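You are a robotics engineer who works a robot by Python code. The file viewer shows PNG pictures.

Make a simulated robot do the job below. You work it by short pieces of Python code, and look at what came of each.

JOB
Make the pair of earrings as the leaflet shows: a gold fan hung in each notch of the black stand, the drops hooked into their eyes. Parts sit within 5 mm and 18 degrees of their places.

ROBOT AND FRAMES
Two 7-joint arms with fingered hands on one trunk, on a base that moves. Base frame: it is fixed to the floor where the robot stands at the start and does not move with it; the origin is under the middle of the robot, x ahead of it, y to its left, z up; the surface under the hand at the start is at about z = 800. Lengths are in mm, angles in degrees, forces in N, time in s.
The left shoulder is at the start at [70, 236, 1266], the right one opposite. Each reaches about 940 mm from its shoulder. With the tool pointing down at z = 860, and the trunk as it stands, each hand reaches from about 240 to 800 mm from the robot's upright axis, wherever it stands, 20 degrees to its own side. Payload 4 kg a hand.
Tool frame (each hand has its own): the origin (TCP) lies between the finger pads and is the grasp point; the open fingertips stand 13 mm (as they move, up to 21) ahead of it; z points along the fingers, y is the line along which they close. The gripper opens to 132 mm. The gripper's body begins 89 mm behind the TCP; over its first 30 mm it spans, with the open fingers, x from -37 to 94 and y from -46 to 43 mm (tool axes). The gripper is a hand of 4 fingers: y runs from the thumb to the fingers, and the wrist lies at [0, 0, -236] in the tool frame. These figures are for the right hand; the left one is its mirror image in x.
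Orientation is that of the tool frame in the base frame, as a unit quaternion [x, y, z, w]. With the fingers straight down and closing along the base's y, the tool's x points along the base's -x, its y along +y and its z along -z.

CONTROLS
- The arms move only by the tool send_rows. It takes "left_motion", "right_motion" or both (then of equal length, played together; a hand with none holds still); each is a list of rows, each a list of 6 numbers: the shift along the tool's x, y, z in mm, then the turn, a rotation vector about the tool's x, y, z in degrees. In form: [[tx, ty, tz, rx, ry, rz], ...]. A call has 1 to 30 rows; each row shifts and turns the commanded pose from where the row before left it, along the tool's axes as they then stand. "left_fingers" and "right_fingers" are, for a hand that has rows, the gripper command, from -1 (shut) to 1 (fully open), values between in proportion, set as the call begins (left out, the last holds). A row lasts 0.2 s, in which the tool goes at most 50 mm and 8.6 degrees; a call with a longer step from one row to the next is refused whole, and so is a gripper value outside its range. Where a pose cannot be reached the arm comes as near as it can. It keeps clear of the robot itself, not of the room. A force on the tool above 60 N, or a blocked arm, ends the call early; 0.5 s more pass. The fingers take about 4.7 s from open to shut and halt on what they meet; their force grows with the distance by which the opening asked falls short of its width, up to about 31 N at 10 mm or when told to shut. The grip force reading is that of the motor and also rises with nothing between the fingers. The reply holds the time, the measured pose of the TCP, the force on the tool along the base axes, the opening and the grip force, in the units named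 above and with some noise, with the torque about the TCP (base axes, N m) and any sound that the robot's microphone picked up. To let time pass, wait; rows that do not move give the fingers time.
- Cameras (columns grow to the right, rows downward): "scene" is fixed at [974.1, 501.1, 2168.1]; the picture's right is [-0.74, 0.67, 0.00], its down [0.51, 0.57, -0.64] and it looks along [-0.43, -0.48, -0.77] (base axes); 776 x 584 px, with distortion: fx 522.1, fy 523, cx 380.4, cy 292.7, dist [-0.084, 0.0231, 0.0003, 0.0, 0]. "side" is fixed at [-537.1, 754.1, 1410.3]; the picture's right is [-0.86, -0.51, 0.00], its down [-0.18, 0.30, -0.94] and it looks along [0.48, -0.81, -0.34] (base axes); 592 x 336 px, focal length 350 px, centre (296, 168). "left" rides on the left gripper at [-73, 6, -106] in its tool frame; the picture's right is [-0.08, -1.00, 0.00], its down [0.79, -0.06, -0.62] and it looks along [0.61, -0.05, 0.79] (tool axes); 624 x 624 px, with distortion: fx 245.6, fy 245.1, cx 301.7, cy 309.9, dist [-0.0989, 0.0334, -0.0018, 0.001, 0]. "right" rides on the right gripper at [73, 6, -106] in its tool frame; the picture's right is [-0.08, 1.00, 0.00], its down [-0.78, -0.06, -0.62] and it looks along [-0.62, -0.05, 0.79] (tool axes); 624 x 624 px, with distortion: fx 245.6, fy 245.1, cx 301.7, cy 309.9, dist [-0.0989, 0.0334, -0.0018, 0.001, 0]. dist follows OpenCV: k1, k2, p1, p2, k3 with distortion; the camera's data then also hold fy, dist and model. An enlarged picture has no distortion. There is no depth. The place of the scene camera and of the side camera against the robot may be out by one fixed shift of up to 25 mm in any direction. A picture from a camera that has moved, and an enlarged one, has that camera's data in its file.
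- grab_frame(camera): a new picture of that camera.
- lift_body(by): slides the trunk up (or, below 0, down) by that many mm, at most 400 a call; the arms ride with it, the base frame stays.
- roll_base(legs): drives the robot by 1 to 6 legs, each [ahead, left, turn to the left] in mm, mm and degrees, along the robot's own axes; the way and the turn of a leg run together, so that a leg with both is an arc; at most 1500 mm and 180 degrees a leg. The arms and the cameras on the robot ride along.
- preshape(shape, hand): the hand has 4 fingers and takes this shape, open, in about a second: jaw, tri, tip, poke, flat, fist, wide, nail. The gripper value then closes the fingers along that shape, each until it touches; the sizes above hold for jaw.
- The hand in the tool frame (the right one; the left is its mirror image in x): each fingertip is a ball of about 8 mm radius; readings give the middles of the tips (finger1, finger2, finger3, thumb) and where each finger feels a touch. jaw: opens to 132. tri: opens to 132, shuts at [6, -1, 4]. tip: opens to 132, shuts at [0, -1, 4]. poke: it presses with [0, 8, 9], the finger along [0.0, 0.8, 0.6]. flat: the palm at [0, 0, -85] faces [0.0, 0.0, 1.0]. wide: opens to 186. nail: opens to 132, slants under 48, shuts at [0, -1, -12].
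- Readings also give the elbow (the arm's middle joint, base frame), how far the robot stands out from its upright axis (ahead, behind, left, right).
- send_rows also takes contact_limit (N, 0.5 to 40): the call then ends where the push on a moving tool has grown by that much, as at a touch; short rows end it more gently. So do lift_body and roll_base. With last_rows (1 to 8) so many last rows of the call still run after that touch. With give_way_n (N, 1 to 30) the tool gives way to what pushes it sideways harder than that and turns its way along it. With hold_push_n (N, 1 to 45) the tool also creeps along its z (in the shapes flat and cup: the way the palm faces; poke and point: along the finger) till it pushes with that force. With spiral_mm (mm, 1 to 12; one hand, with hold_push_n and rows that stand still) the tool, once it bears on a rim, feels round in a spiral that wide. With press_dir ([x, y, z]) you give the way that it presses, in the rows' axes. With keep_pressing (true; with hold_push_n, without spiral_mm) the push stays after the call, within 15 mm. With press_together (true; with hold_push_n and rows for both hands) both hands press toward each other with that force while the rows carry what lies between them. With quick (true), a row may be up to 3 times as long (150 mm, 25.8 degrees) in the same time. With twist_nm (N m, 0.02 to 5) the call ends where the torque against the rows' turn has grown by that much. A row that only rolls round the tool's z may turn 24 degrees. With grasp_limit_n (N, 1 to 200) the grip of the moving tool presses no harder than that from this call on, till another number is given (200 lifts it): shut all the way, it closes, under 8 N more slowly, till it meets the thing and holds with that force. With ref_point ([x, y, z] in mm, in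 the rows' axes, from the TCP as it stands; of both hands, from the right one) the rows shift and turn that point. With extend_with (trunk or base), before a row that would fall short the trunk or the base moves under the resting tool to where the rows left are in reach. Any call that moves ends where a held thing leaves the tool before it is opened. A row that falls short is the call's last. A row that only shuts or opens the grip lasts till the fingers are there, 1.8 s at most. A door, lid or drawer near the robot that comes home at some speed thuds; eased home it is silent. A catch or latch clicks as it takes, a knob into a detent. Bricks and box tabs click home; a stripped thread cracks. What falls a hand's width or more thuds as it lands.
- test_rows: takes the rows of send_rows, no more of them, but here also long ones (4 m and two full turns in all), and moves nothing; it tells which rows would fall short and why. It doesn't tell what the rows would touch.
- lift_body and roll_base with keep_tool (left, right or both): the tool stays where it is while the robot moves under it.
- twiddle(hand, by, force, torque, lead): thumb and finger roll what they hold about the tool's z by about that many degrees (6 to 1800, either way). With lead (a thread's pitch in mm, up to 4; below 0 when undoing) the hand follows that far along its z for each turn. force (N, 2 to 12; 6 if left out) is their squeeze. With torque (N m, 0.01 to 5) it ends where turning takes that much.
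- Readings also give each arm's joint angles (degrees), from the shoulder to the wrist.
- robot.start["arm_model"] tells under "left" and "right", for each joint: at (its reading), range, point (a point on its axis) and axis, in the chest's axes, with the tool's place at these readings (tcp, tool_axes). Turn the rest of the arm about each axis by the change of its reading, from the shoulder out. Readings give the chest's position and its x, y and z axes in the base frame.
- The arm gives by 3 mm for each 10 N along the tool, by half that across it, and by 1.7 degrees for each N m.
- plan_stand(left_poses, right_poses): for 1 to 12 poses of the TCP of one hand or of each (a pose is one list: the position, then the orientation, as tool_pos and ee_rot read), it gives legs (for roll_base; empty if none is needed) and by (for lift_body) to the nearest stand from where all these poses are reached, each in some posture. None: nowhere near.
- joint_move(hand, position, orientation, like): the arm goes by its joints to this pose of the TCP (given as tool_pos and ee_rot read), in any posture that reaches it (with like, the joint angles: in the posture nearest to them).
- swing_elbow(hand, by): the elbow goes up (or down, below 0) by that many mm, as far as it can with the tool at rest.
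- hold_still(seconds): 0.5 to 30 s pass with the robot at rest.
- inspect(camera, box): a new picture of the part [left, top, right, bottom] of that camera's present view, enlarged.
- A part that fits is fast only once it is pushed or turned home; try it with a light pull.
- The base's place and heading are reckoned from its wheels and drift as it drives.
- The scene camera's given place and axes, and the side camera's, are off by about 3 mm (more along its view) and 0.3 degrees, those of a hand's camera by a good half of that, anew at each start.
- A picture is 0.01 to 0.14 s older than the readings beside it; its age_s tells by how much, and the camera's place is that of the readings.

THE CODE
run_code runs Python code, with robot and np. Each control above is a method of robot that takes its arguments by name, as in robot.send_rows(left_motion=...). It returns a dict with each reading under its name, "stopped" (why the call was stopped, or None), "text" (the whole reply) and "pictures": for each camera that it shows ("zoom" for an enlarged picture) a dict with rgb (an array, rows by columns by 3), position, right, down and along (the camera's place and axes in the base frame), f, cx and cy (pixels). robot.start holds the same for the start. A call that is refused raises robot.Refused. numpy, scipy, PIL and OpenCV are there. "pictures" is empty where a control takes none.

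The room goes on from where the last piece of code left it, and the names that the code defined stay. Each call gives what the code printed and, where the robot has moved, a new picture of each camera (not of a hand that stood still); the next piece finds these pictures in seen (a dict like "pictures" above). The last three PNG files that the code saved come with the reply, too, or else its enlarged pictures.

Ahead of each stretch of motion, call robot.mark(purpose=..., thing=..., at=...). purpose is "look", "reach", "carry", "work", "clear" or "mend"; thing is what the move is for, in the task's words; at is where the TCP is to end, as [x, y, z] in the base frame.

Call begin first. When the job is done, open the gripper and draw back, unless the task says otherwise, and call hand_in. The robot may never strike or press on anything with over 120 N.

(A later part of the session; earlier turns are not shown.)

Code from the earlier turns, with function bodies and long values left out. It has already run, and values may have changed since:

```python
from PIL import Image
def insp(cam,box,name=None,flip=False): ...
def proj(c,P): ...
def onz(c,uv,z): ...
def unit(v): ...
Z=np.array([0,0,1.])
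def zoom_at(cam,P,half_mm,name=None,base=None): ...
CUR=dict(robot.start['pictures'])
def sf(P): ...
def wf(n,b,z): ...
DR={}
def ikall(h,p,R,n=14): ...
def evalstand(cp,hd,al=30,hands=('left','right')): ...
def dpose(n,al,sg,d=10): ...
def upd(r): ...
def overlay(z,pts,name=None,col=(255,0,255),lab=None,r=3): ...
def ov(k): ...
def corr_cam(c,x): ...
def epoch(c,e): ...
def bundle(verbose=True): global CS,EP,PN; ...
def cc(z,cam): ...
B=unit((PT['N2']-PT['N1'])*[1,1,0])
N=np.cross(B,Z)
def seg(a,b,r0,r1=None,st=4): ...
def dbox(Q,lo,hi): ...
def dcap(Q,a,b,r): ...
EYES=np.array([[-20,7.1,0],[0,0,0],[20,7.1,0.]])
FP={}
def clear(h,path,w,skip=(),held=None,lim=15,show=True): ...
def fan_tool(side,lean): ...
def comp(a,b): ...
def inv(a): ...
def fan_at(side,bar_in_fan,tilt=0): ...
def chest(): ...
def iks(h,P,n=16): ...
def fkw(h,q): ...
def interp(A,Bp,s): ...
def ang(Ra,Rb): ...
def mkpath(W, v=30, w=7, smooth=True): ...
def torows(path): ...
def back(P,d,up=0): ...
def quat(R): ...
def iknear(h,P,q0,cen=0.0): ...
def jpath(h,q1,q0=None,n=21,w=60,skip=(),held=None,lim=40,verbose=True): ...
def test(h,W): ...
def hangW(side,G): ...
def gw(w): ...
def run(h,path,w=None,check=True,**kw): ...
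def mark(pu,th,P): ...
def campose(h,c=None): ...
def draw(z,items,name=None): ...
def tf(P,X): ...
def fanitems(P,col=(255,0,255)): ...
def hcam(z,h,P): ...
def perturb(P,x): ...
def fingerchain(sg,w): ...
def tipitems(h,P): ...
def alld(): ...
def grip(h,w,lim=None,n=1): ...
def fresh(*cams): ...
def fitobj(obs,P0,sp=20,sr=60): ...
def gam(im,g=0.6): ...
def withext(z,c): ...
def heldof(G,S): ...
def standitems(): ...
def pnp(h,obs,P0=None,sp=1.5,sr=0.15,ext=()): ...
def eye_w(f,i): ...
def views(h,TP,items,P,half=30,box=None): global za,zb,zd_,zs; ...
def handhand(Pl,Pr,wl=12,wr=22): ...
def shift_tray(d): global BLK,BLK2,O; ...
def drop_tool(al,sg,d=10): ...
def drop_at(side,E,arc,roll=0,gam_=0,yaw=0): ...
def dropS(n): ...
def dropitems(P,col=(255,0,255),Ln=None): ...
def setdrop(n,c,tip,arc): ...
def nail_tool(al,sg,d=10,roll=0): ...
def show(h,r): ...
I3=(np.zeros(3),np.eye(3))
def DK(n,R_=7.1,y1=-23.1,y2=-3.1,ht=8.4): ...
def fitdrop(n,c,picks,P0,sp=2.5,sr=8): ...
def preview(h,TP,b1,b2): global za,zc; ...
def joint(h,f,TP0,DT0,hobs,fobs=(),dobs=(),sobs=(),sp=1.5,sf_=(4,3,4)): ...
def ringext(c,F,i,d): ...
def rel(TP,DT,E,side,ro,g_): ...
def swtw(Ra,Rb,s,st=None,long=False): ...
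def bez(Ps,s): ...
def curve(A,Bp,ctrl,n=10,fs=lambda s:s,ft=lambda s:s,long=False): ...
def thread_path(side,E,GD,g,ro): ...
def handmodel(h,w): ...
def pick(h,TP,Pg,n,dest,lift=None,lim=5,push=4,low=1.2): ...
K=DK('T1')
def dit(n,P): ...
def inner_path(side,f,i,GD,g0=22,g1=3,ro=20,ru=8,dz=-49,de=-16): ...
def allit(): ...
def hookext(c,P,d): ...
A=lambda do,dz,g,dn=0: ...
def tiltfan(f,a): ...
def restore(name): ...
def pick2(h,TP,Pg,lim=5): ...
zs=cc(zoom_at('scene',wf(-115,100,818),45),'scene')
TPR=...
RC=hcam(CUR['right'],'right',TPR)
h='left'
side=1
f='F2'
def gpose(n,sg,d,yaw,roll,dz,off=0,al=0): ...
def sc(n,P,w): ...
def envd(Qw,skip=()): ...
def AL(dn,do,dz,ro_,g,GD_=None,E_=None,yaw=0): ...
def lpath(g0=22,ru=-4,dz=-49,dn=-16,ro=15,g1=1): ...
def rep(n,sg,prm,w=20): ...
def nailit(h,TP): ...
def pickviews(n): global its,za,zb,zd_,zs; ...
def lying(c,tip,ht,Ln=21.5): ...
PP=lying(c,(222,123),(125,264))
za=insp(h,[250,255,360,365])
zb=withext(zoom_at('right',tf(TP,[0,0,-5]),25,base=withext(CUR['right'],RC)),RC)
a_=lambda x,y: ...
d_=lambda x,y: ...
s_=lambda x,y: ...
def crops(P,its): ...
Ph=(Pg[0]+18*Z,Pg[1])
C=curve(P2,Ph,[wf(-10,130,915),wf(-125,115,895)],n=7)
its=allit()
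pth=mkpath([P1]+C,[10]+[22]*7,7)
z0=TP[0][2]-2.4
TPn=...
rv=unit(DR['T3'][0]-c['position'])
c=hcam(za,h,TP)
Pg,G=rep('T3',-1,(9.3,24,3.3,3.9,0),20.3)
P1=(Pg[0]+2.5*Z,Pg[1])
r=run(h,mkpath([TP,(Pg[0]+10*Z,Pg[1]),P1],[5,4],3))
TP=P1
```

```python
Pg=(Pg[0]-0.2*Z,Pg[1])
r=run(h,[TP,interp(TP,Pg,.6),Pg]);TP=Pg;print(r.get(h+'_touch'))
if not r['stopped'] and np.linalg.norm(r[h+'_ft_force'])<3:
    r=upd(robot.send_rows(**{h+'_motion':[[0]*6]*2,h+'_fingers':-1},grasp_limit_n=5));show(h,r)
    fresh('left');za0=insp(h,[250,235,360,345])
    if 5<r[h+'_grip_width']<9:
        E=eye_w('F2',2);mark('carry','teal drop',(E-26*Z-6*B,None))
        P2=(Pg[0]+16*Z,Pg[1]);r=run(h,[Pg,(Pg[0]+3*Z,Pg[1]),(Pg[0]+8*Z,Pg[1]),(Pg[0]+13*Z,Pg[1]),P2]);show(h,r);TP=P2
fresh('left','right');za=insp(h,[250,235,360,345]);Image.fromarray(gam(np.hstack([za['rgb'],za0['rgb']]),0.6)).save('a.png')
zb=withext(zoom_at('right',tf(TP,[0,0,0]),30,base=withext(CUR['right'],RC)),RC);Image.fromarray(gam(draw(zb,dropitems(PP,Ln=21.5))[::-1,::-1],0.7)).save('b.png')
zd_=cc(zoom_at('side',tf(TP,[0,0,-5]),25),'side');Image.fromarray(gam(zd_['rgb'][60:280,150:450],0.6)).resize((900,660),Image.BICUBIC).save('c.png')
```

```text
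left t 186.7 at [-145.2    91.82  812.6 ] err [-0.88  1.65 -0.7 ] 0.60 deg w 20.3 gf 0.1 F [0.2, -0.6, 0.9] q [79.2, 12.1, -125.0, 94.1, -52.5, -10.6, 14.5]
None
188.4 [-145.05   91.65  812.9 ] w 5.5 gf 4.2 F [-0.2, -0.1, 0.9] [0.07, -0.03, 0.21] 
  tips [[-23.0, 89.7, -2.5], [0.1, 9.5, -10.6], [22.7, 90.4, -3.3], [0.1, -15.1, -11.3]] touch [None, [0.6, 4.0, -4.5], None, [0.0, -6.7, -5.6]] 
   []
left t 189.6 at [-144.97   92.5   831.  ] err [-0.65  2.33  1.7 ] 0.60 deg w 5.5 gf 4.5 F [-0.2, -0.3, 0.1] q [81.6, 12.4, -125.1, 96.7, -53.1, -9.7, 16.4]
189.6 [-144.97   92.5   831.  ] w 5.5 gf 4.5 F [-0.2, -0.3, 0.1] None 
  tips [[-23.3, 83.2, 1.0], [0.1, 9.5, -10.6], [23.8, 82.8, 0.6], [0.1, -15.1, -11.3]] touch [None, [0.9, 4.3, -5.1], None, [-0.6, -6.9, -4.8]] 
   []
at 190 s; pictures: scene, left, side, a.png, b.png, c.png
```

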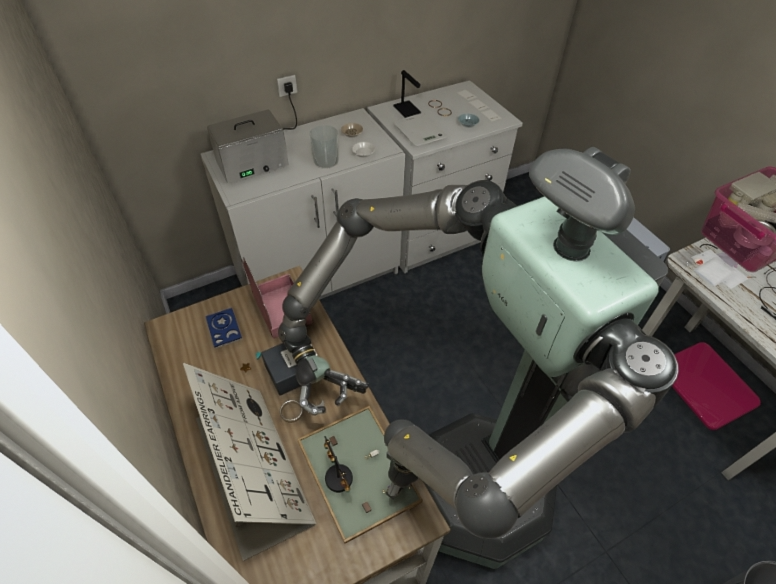

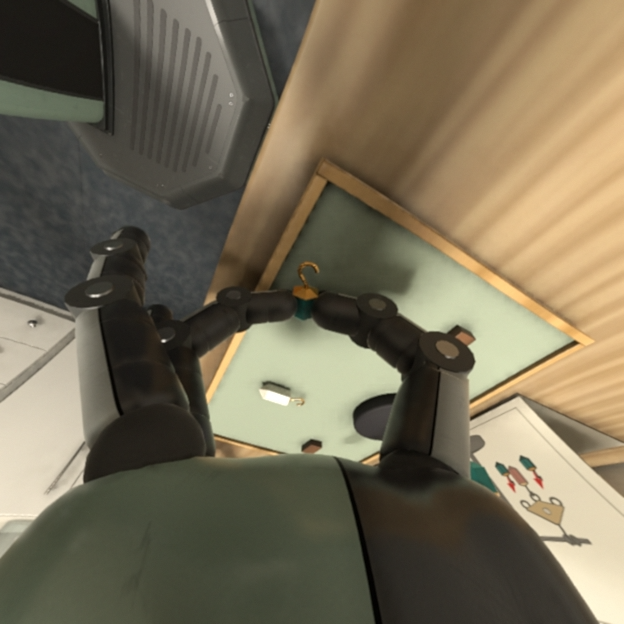

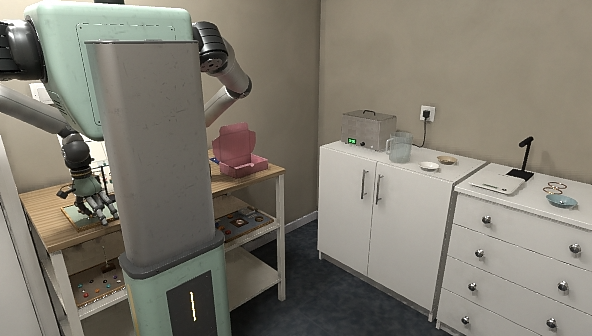

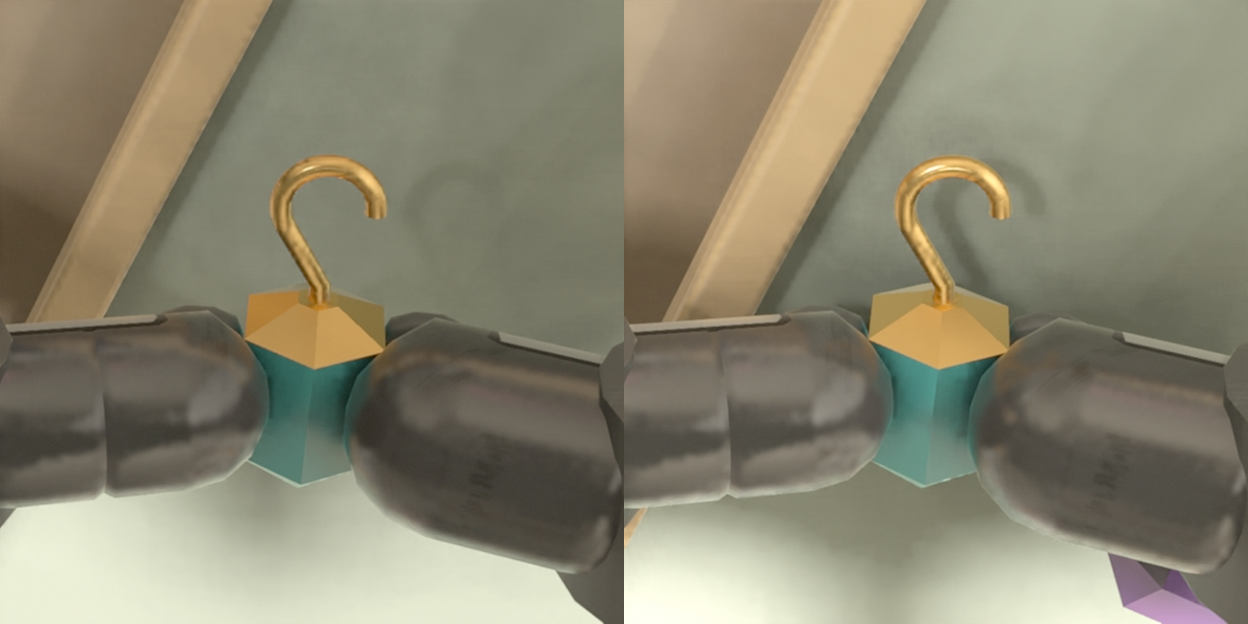

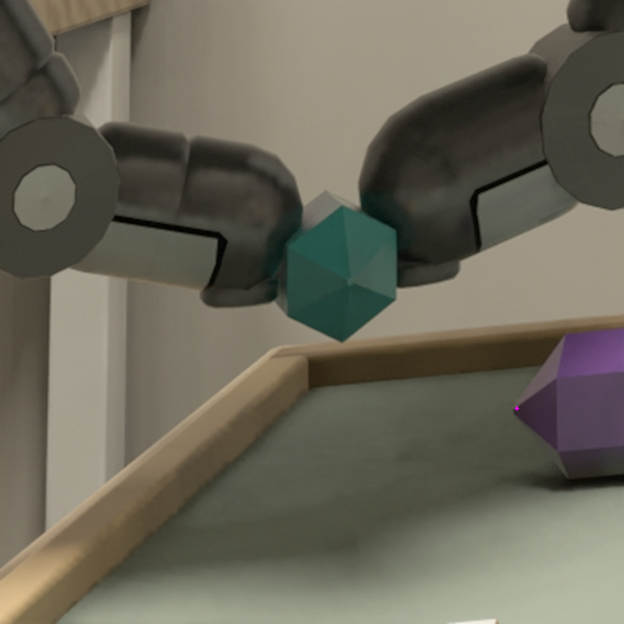

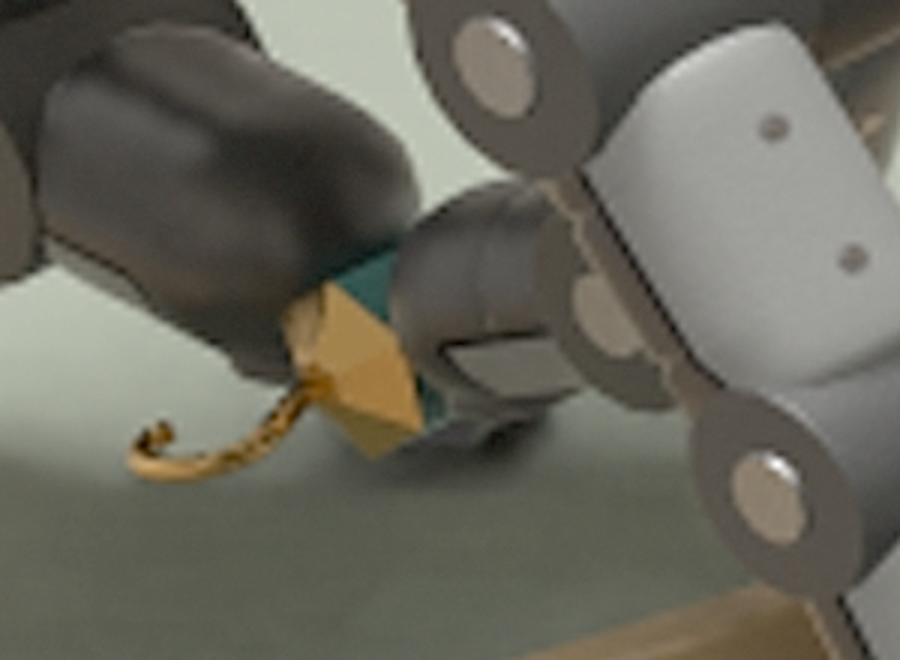

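```python
picks={'ut':(314,369),'u-':(245,339),'u+':(385,351),'u-b':(249,295),'u+b':(384,307),'lt':(301,487),'ht':(376,216)}
D0=(np.array([-8.0,-2.0,-5.2]),inv(nail_tool(0,-1,9.3,0))[1])
DT=fitdrop('T3',hcam(za,h,I3),picks,D0,sp=0.7);print(DT);GD=inv(DT);HELD=heldof(GD,dropS('T3'))
T3_lying=DR.pop('T3');E=eye_w('F2',2)
def lpath2(): return [AL(-22,75,-36,0,28),AL(-16,52,-51,0,22),AL(-16,-6,-51,0,22),AL(0,-7,-35,3,14),AL(8,-4.5,-15,12,5),AL(11,-2,-4.5,18,1)]
IP=lpath2();TH=thread_path(1,E,GD,1,18)
clear(h,mkpath(IP+TH,4,2),6,held=HELD,lim=12)
for c1,c2,k in[((-135,105,905),(-100,165,915),1),((-140,110,905),(-115,165,905),1.15),((-140,100,900),(-125,150,900),1.2)]:
    C3=curve(TP,IP[0],[wf(*c1),wf(*c2)],n=8,ft=lambda s:min(1,s*k))
    clear(h,mkpath(C3,5,2),6,held=HELD,lim=22)
    print(test(h,C3+IP[1:]+TH),np.array([sf(tf(P,DT[0])) for P in C3])[:,1].max(),min(handhand(P,TPR) for P in C3+IP))
```

```text
drop [-0.7   0.45  0.22  2.13 -0.02  0.29] res [-0.  1. -0.  1. -0.  1.  1.  1. -1.  1.  0. -6.  1. -2.] sd [0.4  0.09 0.59 1.01 1.32 0.67]
(array([-8.7 , -1.55, -4.98]), array([[ 0.01, -1.  ,  0.  ],
       [-1.  , -0.01,  0.04],
       [-0.04, -0.  , -1.  ]]))
  clear: held-F2 0.9@40, thumb-R2 1.2@34, finger-R2 2.0@20, thumb-F2 3.0@38, held-R2 4.4@16, held-post 6.5@29, finger-F2 7.0@41, nail-F2 7.3@39, nail-post 9.6@32, held-T4 11.2@11, nail-R2 11.2@17, held-sbase 11.5@21, thumb-post 11.9@34
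  clear: spare-bar 12.9@65, thumb-P 13.4@0, held-floor 15.9@0, held-rim 16.8@0, finger-rim 17.0@0, nail-rim 17.6@0, held-P 18.0@0, nail-P 18.9@0, nail-floor 19.6@0, thumb-floor 20.4@0, spare-F2 20.9@67, finger-floor 21.2@0
every row is in reach 129.74295868089763 139.61722034718346
  clear: thumb-P 13.4@0, held-floor 15.9@0, held-rim 16.8@0, finger-rim 17.0@0, nail-rim 17.6@0, held-P 18.0@0, nail-P 18.9@0, nail-floor 19.6@0, thumb-floor 20.4@0, finger-floor 21.2@0
every row is in reach 129.55150241367778 139.88788732254636
  clear: thumb-P 13.4@0, held-floor 15.9@0, spare-F2 16.6@72, held-rim 16.8@0, finger-rim 17.0@0, nail-rim 17.6@0, held-P 18.0@0, nail-P 18.9@0, nail-floor 19.6@0, thumb-floor 20.4@0, spare-T4 20.6@72, finger-floor 21.2@0
every row is in reach 119.87443416987381 134.08525436024811
at 190 s; pictures: scene, side
```

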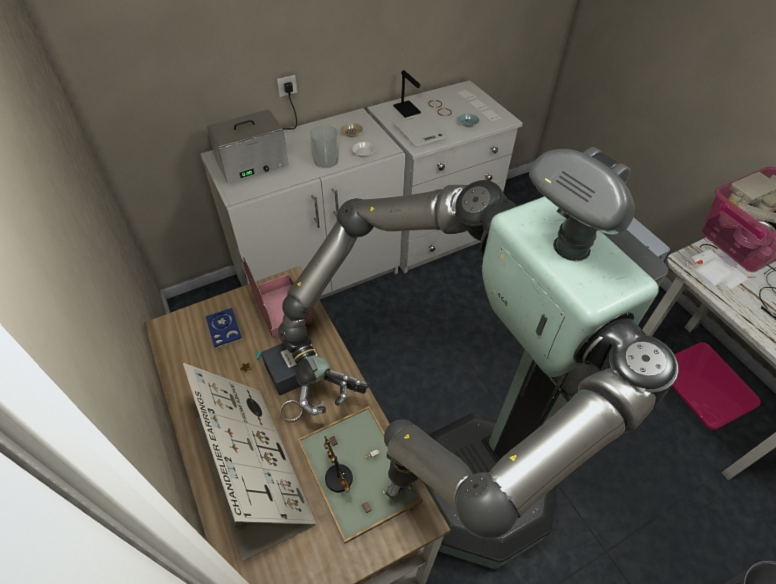

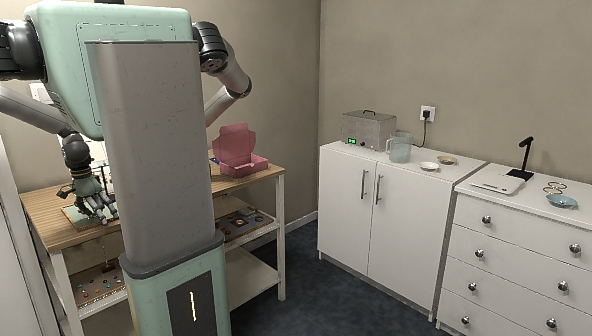

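```python
def lpath2(): return [AL(-22,75,-36,0,28),AL(-17,52,-52,0,22),AL(-17,-6,-53,0,22),AL(0,-7,-35,3,14),AL(7.5,-5.5,-15,12,5),AL(10.5,-3.5,-4.5,18,1)]
IP=lpath2();clear(h,mkpath(IP,4,2),6,held=HELD,lim=12)
C3=curve(TP,IP[0],[wf(-140,110,905),wf(-115,165,905)],n=8,ft=lambda s:min(1,s*1.15))
pth=mkpath(C3+IP[1:2],[22]*8+[11],7.4);print(len(pth))
r=run(h,pth);show(h,r);TP=IP[1]
fresh('right')
its=allit()+dit('T3',comp(TP,DT))+tipitems(h,TP)
views(h,TP,its,wf(-8,55,875),42,[190,110,420,340])
```

```text
clear: thumb-R2 2.3@35, finger-R2 3.4@27, thumb-F2 4.3@40, held-F2 4.7@39, held-post 5.9@35, held-R2 6.0@17, nail-post 8.8@35, nail-F2 9.4@40, held-sbase 9.5@23, spare-rim 11.0@23, thumb-post 11.0@36
29
left t 195.6 at [-15.37  76.52 849.  ] err [-0.2   2.08  2.43] 0.75 deg w 5.1 gf 4.8 F [-0.7, 0.8, -0.2] q [48.0, 32.4, -88.4, 61.0, -22.5, 42.4, 119.7]
195.6 [-15.37  76.52 849.  ] w 5.1 gf 4.8 F [-0.7, 0.8, -0.2] None 
  tips [[-23.3, 83.2, 1.0], [0.1, 9.5, -10.5], [22.6, 81.5, 2.6], [0.1, -15.1, -11.3]] touch [None, [1.2, 4.1, -4.0], None, [-0.2, -8.2, -6.4]] 
   []
at 196 s; pictures: scene, left, side, a.png, b.png, c.png
```

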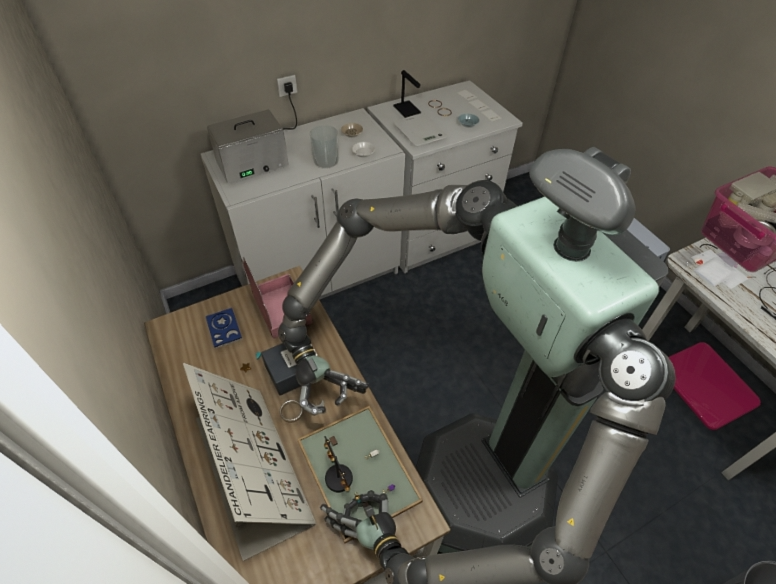

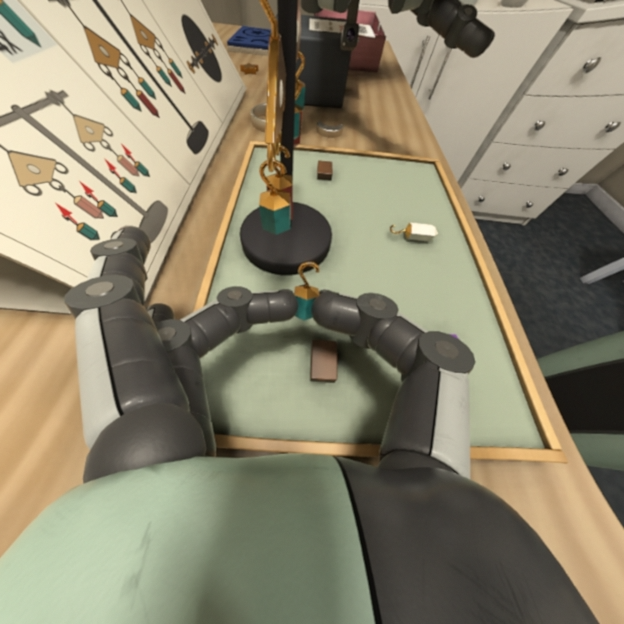

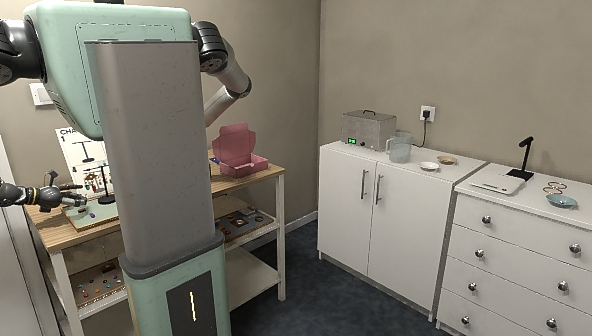

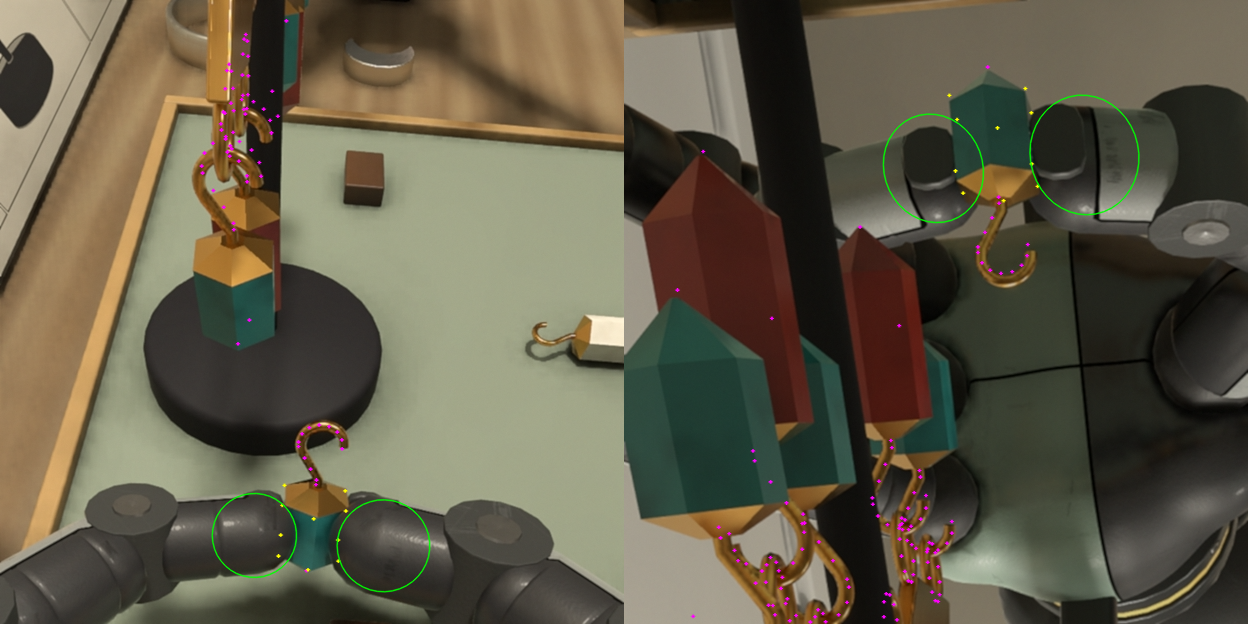

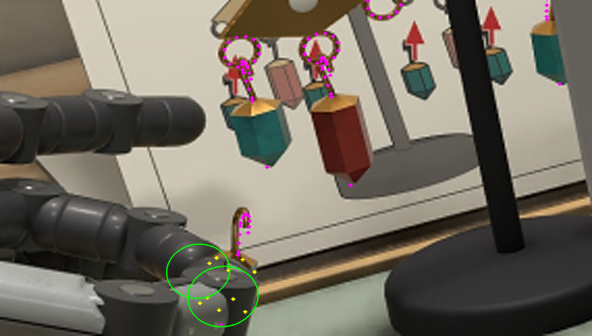

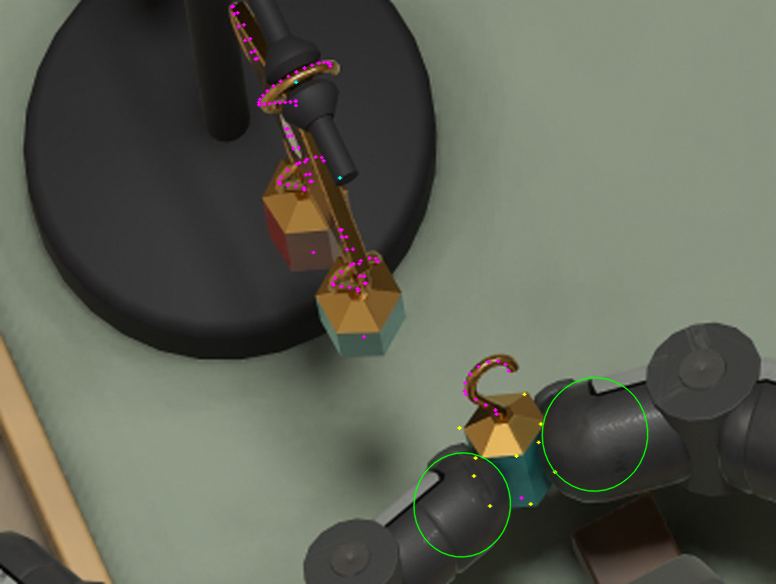

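```python
TP=(TP[0]+0.8*Z-0.7*N+0.4*B,TP[1])
Pm=interp(IP[3],IP[4],0.3)
W=[TP,IP[2],IP[3],Pm]
r=run(h,mkpath(W,[12,7,6],4));show(h,r);TP=Pm
fresh('right')
its=allit()+dit('T3',comp(TP,DT))+tipitems(h,TP)
views(h,TP,its,wf(0,22,890),32,[215,195,385,365])
```

```text
left t 198.3 at [  2.92  12.79 870.  ] err [0.57 0.25 0.47] 0.47 deg w 5.0 gf 5.3 F [-0.4, 0.3, -0.3] q [45.5, 22.1, -82.7, 49.2, -22.7, 51.5, 123.6]
198.3 [  2.92  12.79 870.  ] w 5.0 gf 5.3 F [-0.4, 0.3, -0.3] None 
  tips [[-23.3, 83.2, 1.0], [0.1, 9.5, -10.5], [22.6, 81.5, 2.6], [0.1, -15.1, -11.3]] touch [None, [0.8, 3.3, -3.7], None, [0.0, -7.8, -6.4]] 
   []
at 198 s; pictures: scene, left, side, a.png, b.png, c.png
```

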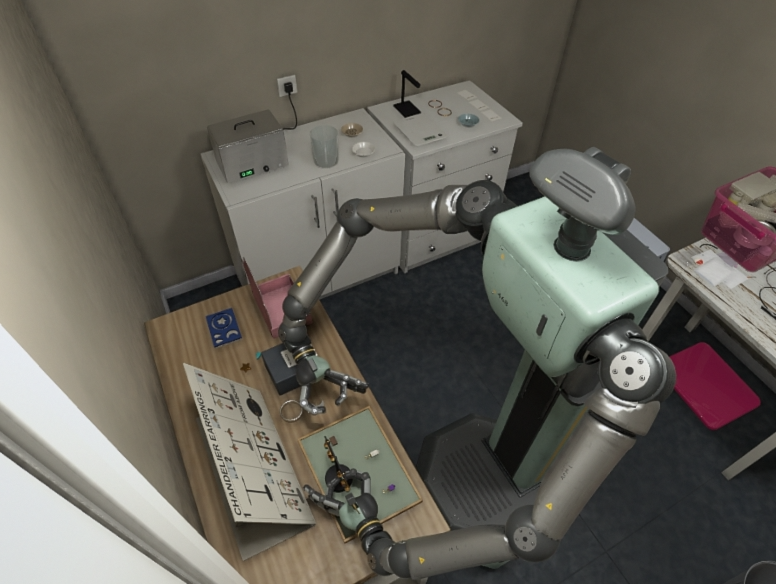

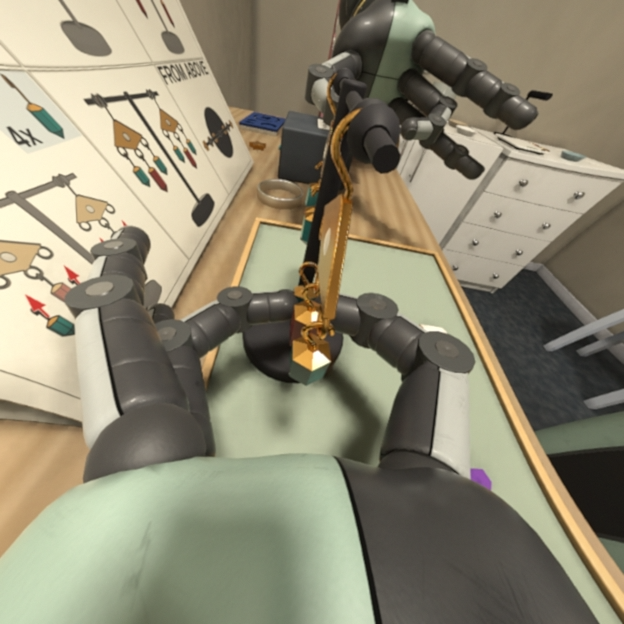

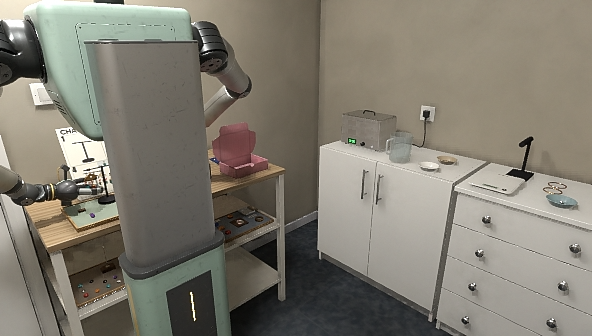

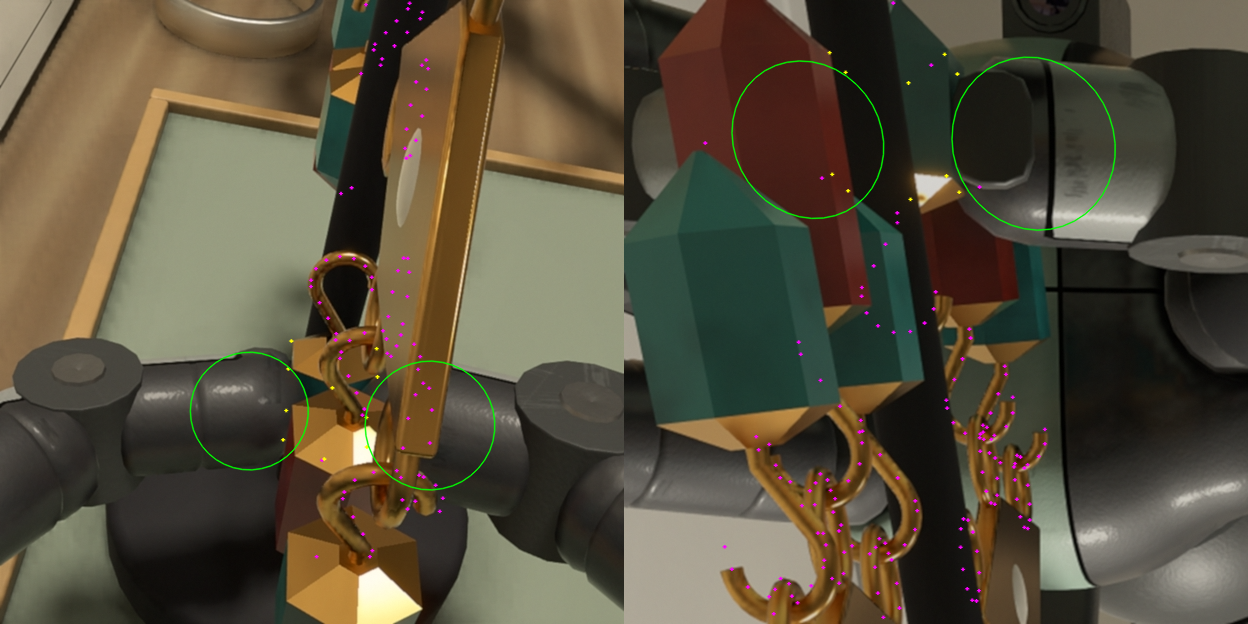

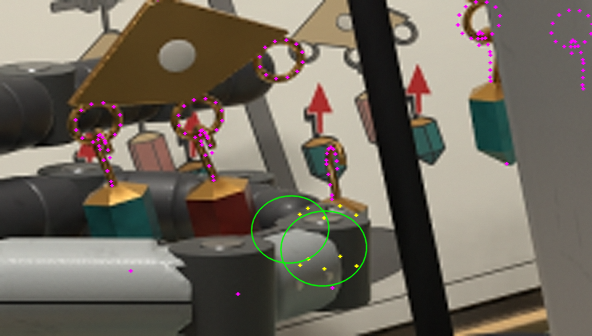

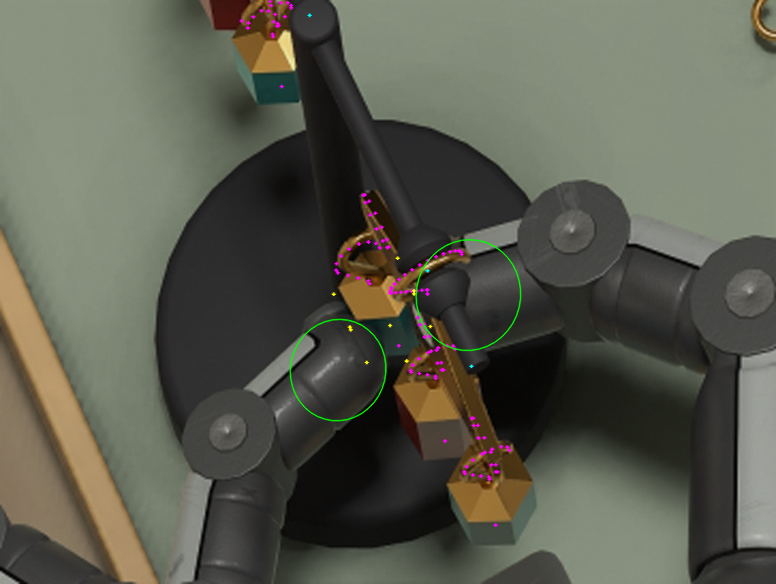

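```python
TP=(TP[0]-0.7*B-0.7*N+0.3*Z,TP[1])
Pp=AL(8.5,-1.5,-3.5,18,1)
W=[TP,AL(7,-5,-15,13,5),Pp];clear(h,mkpath(W,2,2),6,held=HELD,lim=8)
r=run(h,mkpath(W,[6,5],4));show(h,r);TP=Pp
fresh('right')
its=allit()+dit('T3',comp(TP,DT))
views(h,TP,its,E-6*Z+4*N,20,[240,240,344,344]);crops(E+3*N,its)
```

```text
clear: thumb-R2 2.1@15, held-F2 2.8@13, thumb-F2 3.2@15, finger-R2 5.2@0, held-post 5.5@0, held-R2 7.3@12, nail-F2 7.6@15
left t 199.9 at [  5.25  15.28 896.5 ] err [0.38 0.91 0.61] 0.85 deg w 5.1 gf 4.7 F [-0.8, 0.5, 0.2] q [44.1, 18.4, -78.2, 40.8, -26.1, 63.4, 131.1]
199.9 [  5.25  15.28 896.5 ] w 5.1 gf 4.7 F [-0.8, 0.5, 0.2] None 
  tips [[-23.3, 83.2, 1.0], [0.1, 9.5, -10.5], [22.6, 81.5, 2.6], [0.1, -15.1, -11.3]] touch [None, [0.9, 4.0, -4.1], None, [-0.3, -8.7, -6.4]] 
   []
at 200 s; pictures: scene, left, side, a.png, b.png, c.png
```

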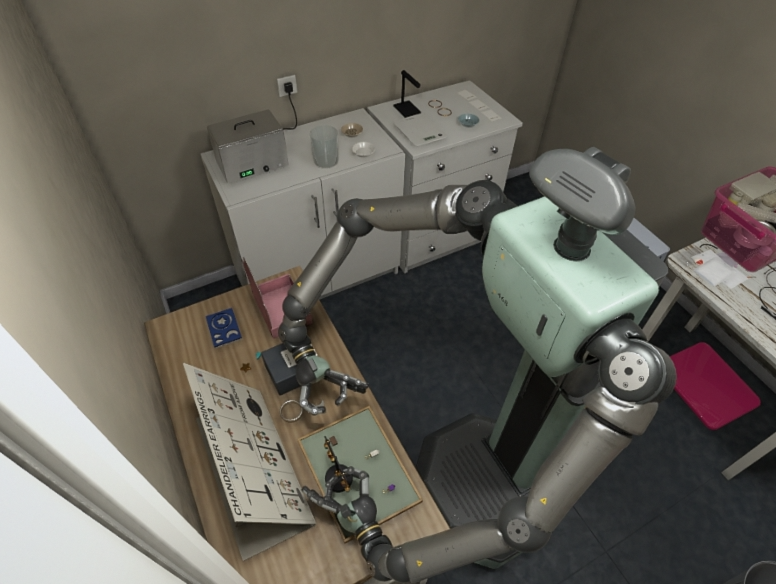

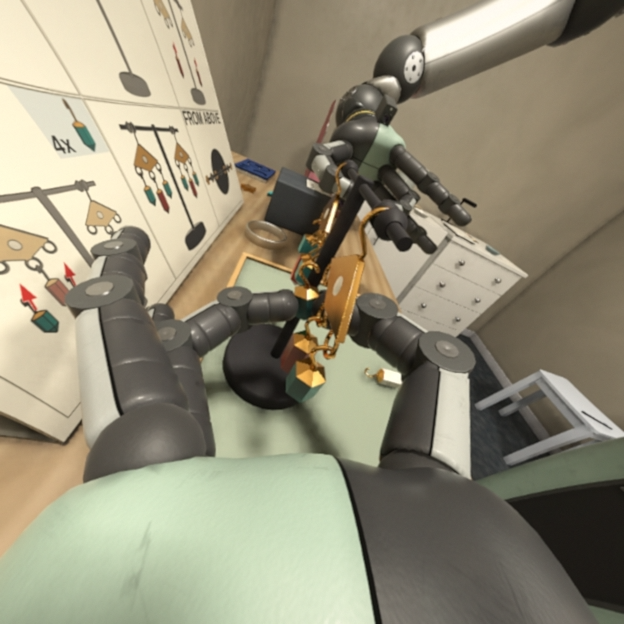

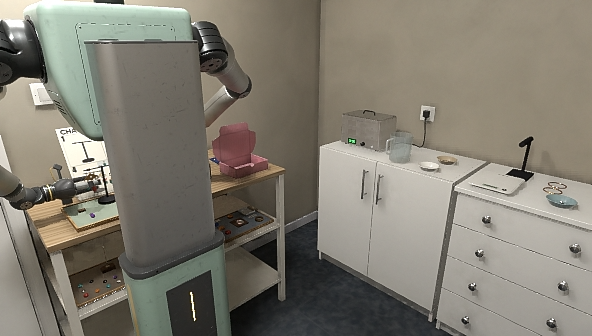

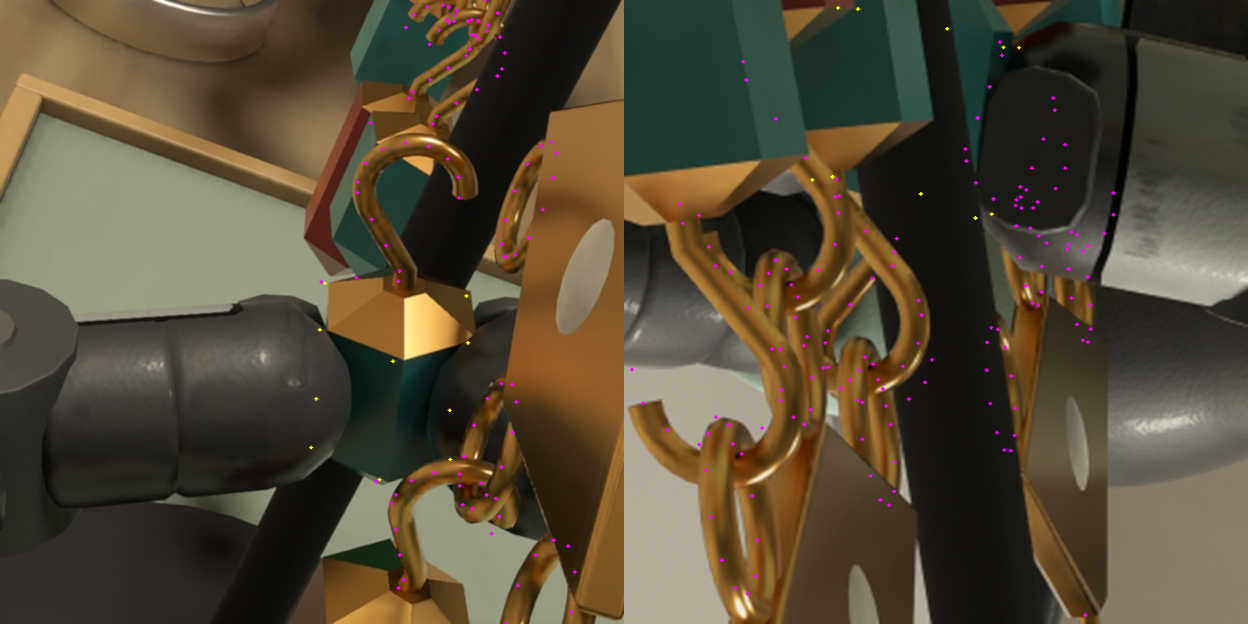

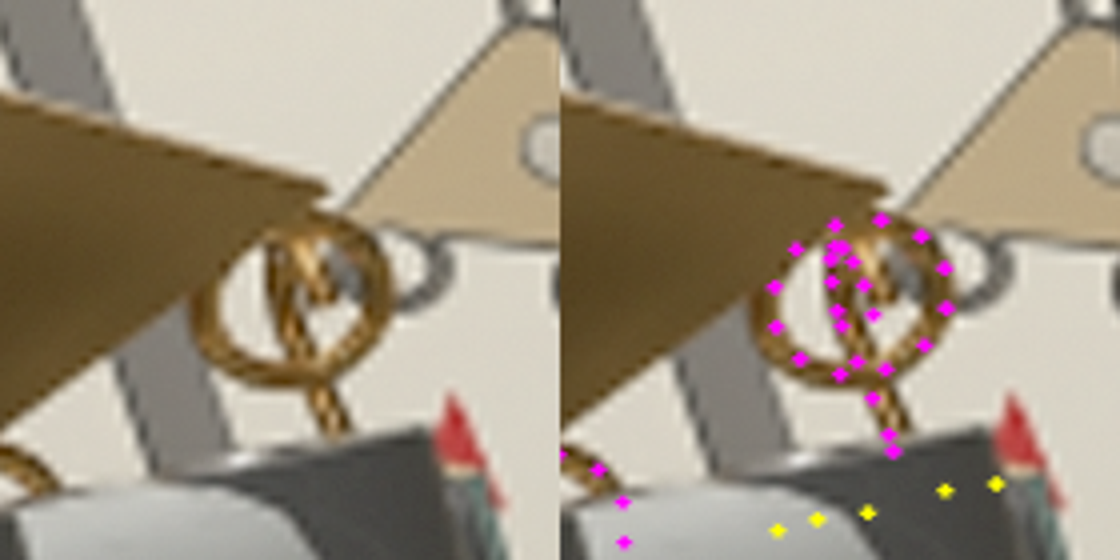

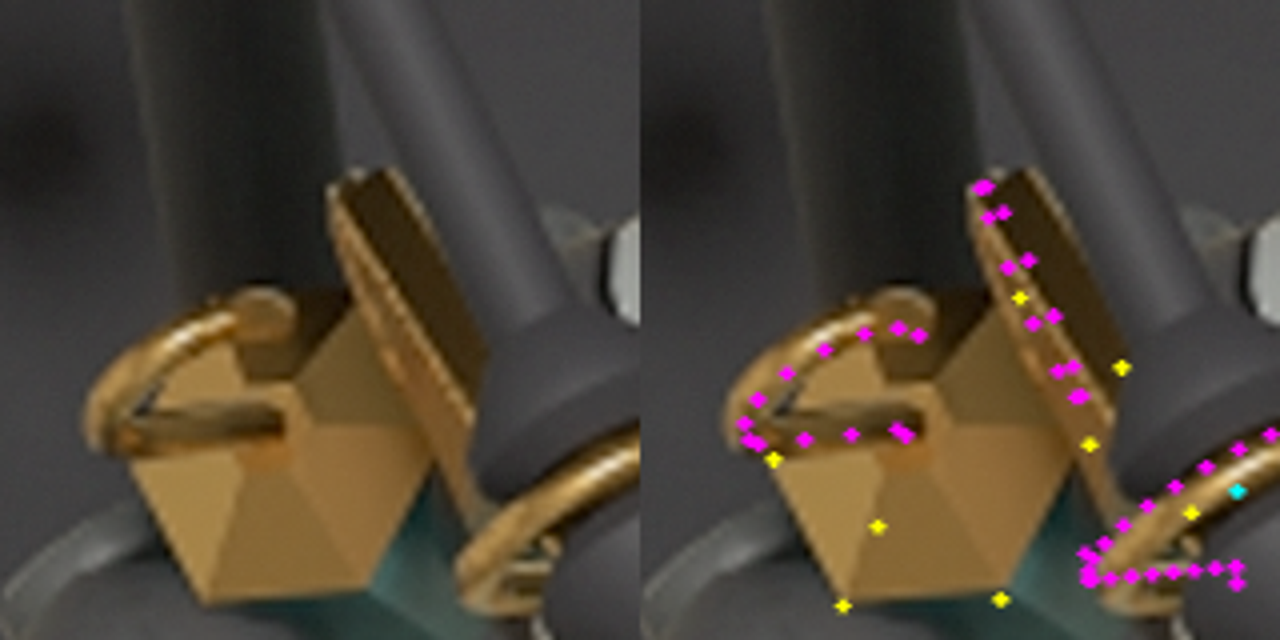

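```python
picks={'ut':(406,360),'u-':(328,331),'u+':(474,336),'u-b':(329,284),'u+b':(471,291),'ht':(464,196)}
DT2=fitdrop('T3',hcam(za,h,I3),picks,DT,sp=0.7)
ud=proj(zd_,E+3*N)[0].astype(int);us=proj(zs,E+3*N)[0].astype(int)
d_=lambda x,y:(x/4+ud[0]-70-.4,y/4+ud[1]-70-.4);s_=lambda x,y:(x/4+us[0]-80-.4,y/4+us[1]-80-.4)
c=hcam(za,h,TP);PD=comp(TP,DT2)
hobs=[(za,[0,16.7,-1.4],(585,276)),(za,[23.7,13.5,-1.2],(551,113)),(za,[-23.7,13.5,-1.2],(577,605)),(za,ringext(c,FP[f],0,[-.3,1]),(510,262)),(za,ringext(c,FP[f],1,[-.3,1]),(478,512))]
fobs=[(zd_,'e0',d_(293,300)),(zs,[23.7,13.5,1.2],s_(392,170))]
dobs=[(zd_,K['ht'],d_(325,300),.25),(zs,K['ht'],s_(275,320),.3),(zs,K['u-'],s_(207,604),.25),(zs,K['ut'],s_(370,587),.25)]
T2_,F2_,D2_=joint(h,f,TP,DT2,hobs,fobs,dobs=dobs,sp=2.0)
rel(T2_,D2_,tf(F2_,EYES[2]),side,18,1);print('tip rel eye',sf(tf(comp(T2_,D2_),K['ht']))-sf(tf(F2_,EYES[2])))
its=fanitems(F2_)+standitems()+dit('T3',comp(T2_,D2_))
Image.fromarray(gam(draw(hcam(za,h,T2_),its),0.8)).save('a.png');crops(E+3*N,its);print(D2_,sf(T2_[0]))
```

```text
drop [ 0.05 -0.53  0.32 -3.07 -0.74 -0.73] res [-2.  0.  0.  0.  2.  2. -0. -0. -1. -0.  0. -2.] sd [0.38 0.09 0.57 1.08 1.2  0.79]
tool [0.51 0.69 0.54] fan [0.22 0.17 0.18] [ 0.53  0.5  -0.1   0.72] res [-0.2  0.1  0.7 -0.8  0.5 -0.1  0.4  0.9 -1.   0.8 -0.2  0.1 -1.2 -0.9 -1.   1.1  0.   0.4  0.5 -0.5 -0.  -0.5]
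arc rel eye (N,B,Z) [ 8.61 -2.16 -3.21] planned [10.    0.05 -3.  ] eye [ -0.02  21.02 916.51]
tip rel eye [ 4.68 -2.39 -2.36]
(array([-8.26, -2.12, -4.06]), array([[-0.01, -1.  ,  0.01],
       [-1.  ,  0.01, -0.02],
       [ 0.02, -0.01, -1.  ]])) [  5.39  15.06 896.43]
at 200 s; pictures: a.png, b.png, c.png
```

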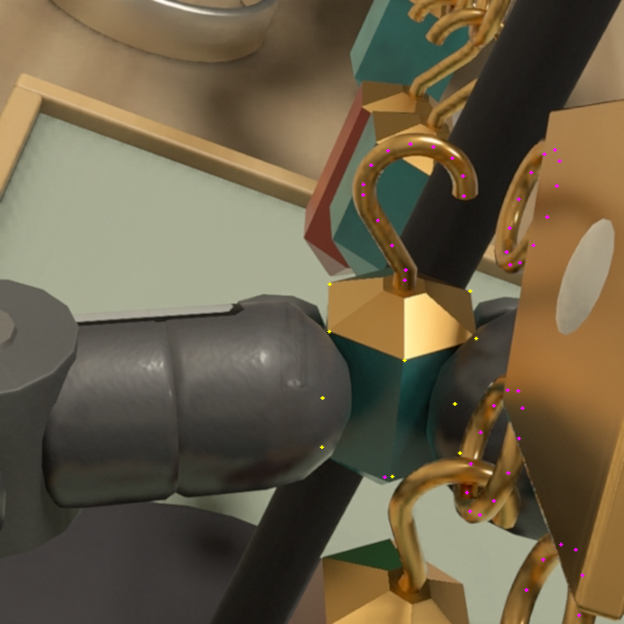

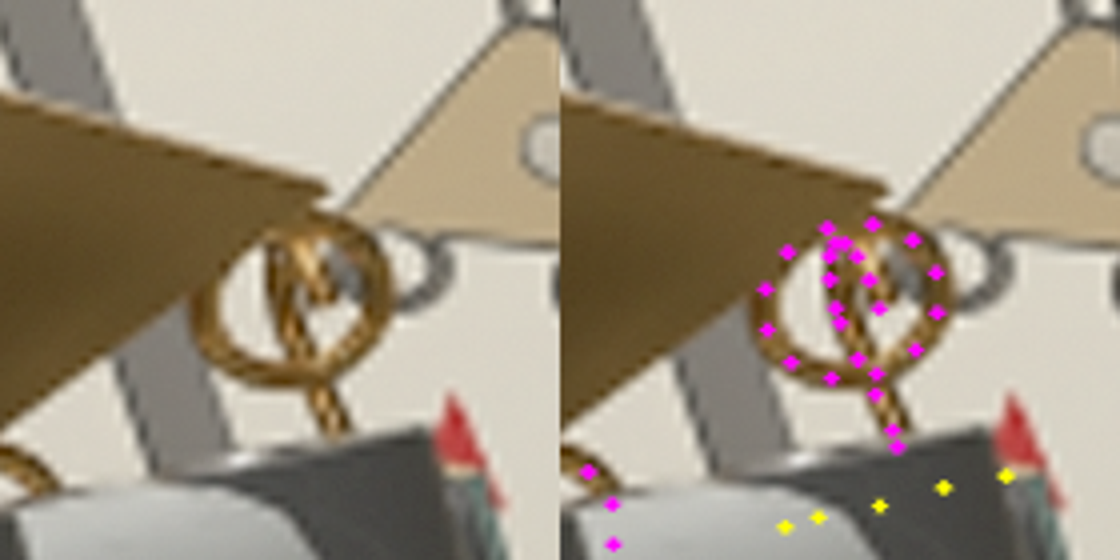

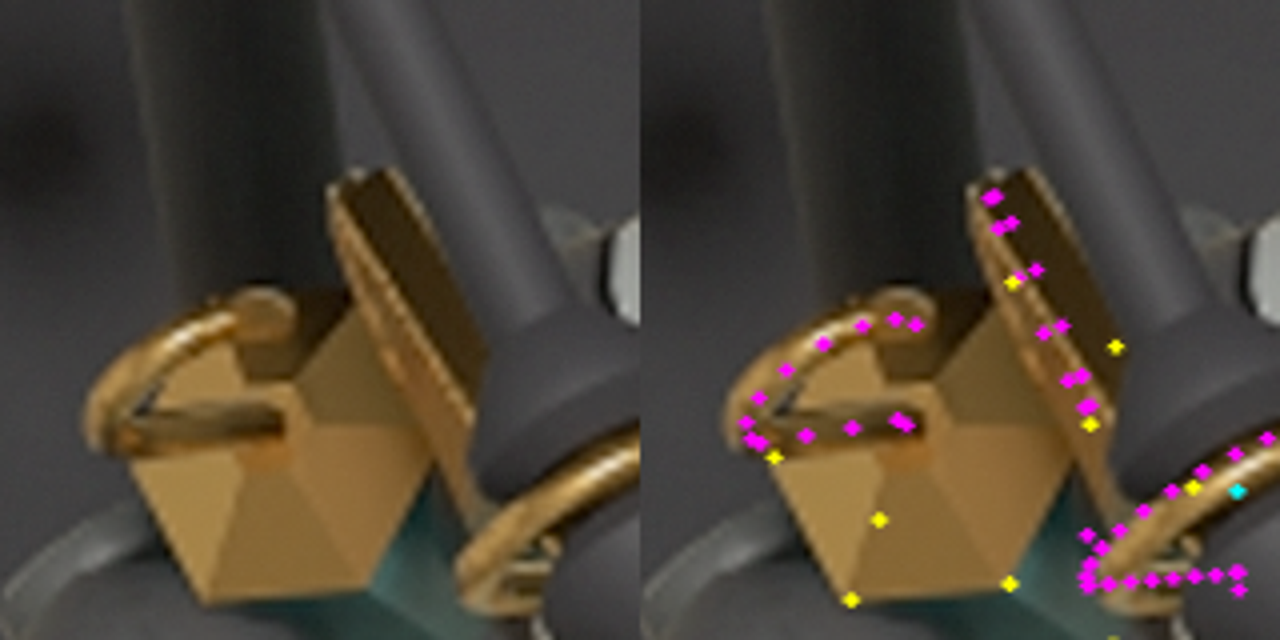

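```python
TP,DT=(T2_[0]+0.3*Z,T2_[1]),D2_;GD=inv(DT);FP[f]=F2_;E=eye_w(f,2)
DR['R2']=drop_at(1,eye_w('F2',1),(0,-7));DR['T4']=drop_at(1,eye_w('F2',0),(0,-7))
TH=thread_path(side,E-0.6*B,GD,-2,18)
W=[TP,comp(drop_at(side,E-0.7*B,(-7.3,-2.8),18,-1.5),GD)]+TH
clear(h,mkpath(W,1,2),5,lim=14);print(test(h,W))
r=run(h,mkpath(W,2.0,5));show(h,r);TP=W[-1]
fresh('right')
its=allit()+dit('T3',comp(TP,DT))
views(h,TP,its,E-6*Z+4*N,20,[240,240,344,344]);crops(E,its)
```

```text
clear: thumb-R2 0.6@3, thumb-F2 1.9@2, finger-R2 3.6@8, nail-F2 6.5@3, finger-F2 8.3@9, nail-post 12.7@0
every row is in reach
left t 202.3 at [  2.6   15.91 894.3 ] err [ 0.49  0.24 -0.37] 0.61 deg w 5.1 gf 4.6 F [-0.6, -0.1, -0.9] q [45.3, 15.3, -85.9, 34.1, -13.5, 72.6, 122.6]
202.3 [  2.6   15.91 894.3 ] w 5.1 gf 4.6 F [-0.6, -0.1, -0.9] None 
  tips [[-23.3, 83.2, 1.0], [-0.5, 10.3, -9.9], [22.6, 81.5, 2.6], [0.1, -15.1, -11.3]] touch [None, [1.4, 3.7, -3.6], None, [-0.1, -6.7, -6.4]] 
   []
at 202 s; pictures: scene, left, side, a.png, b.png, c.png
```

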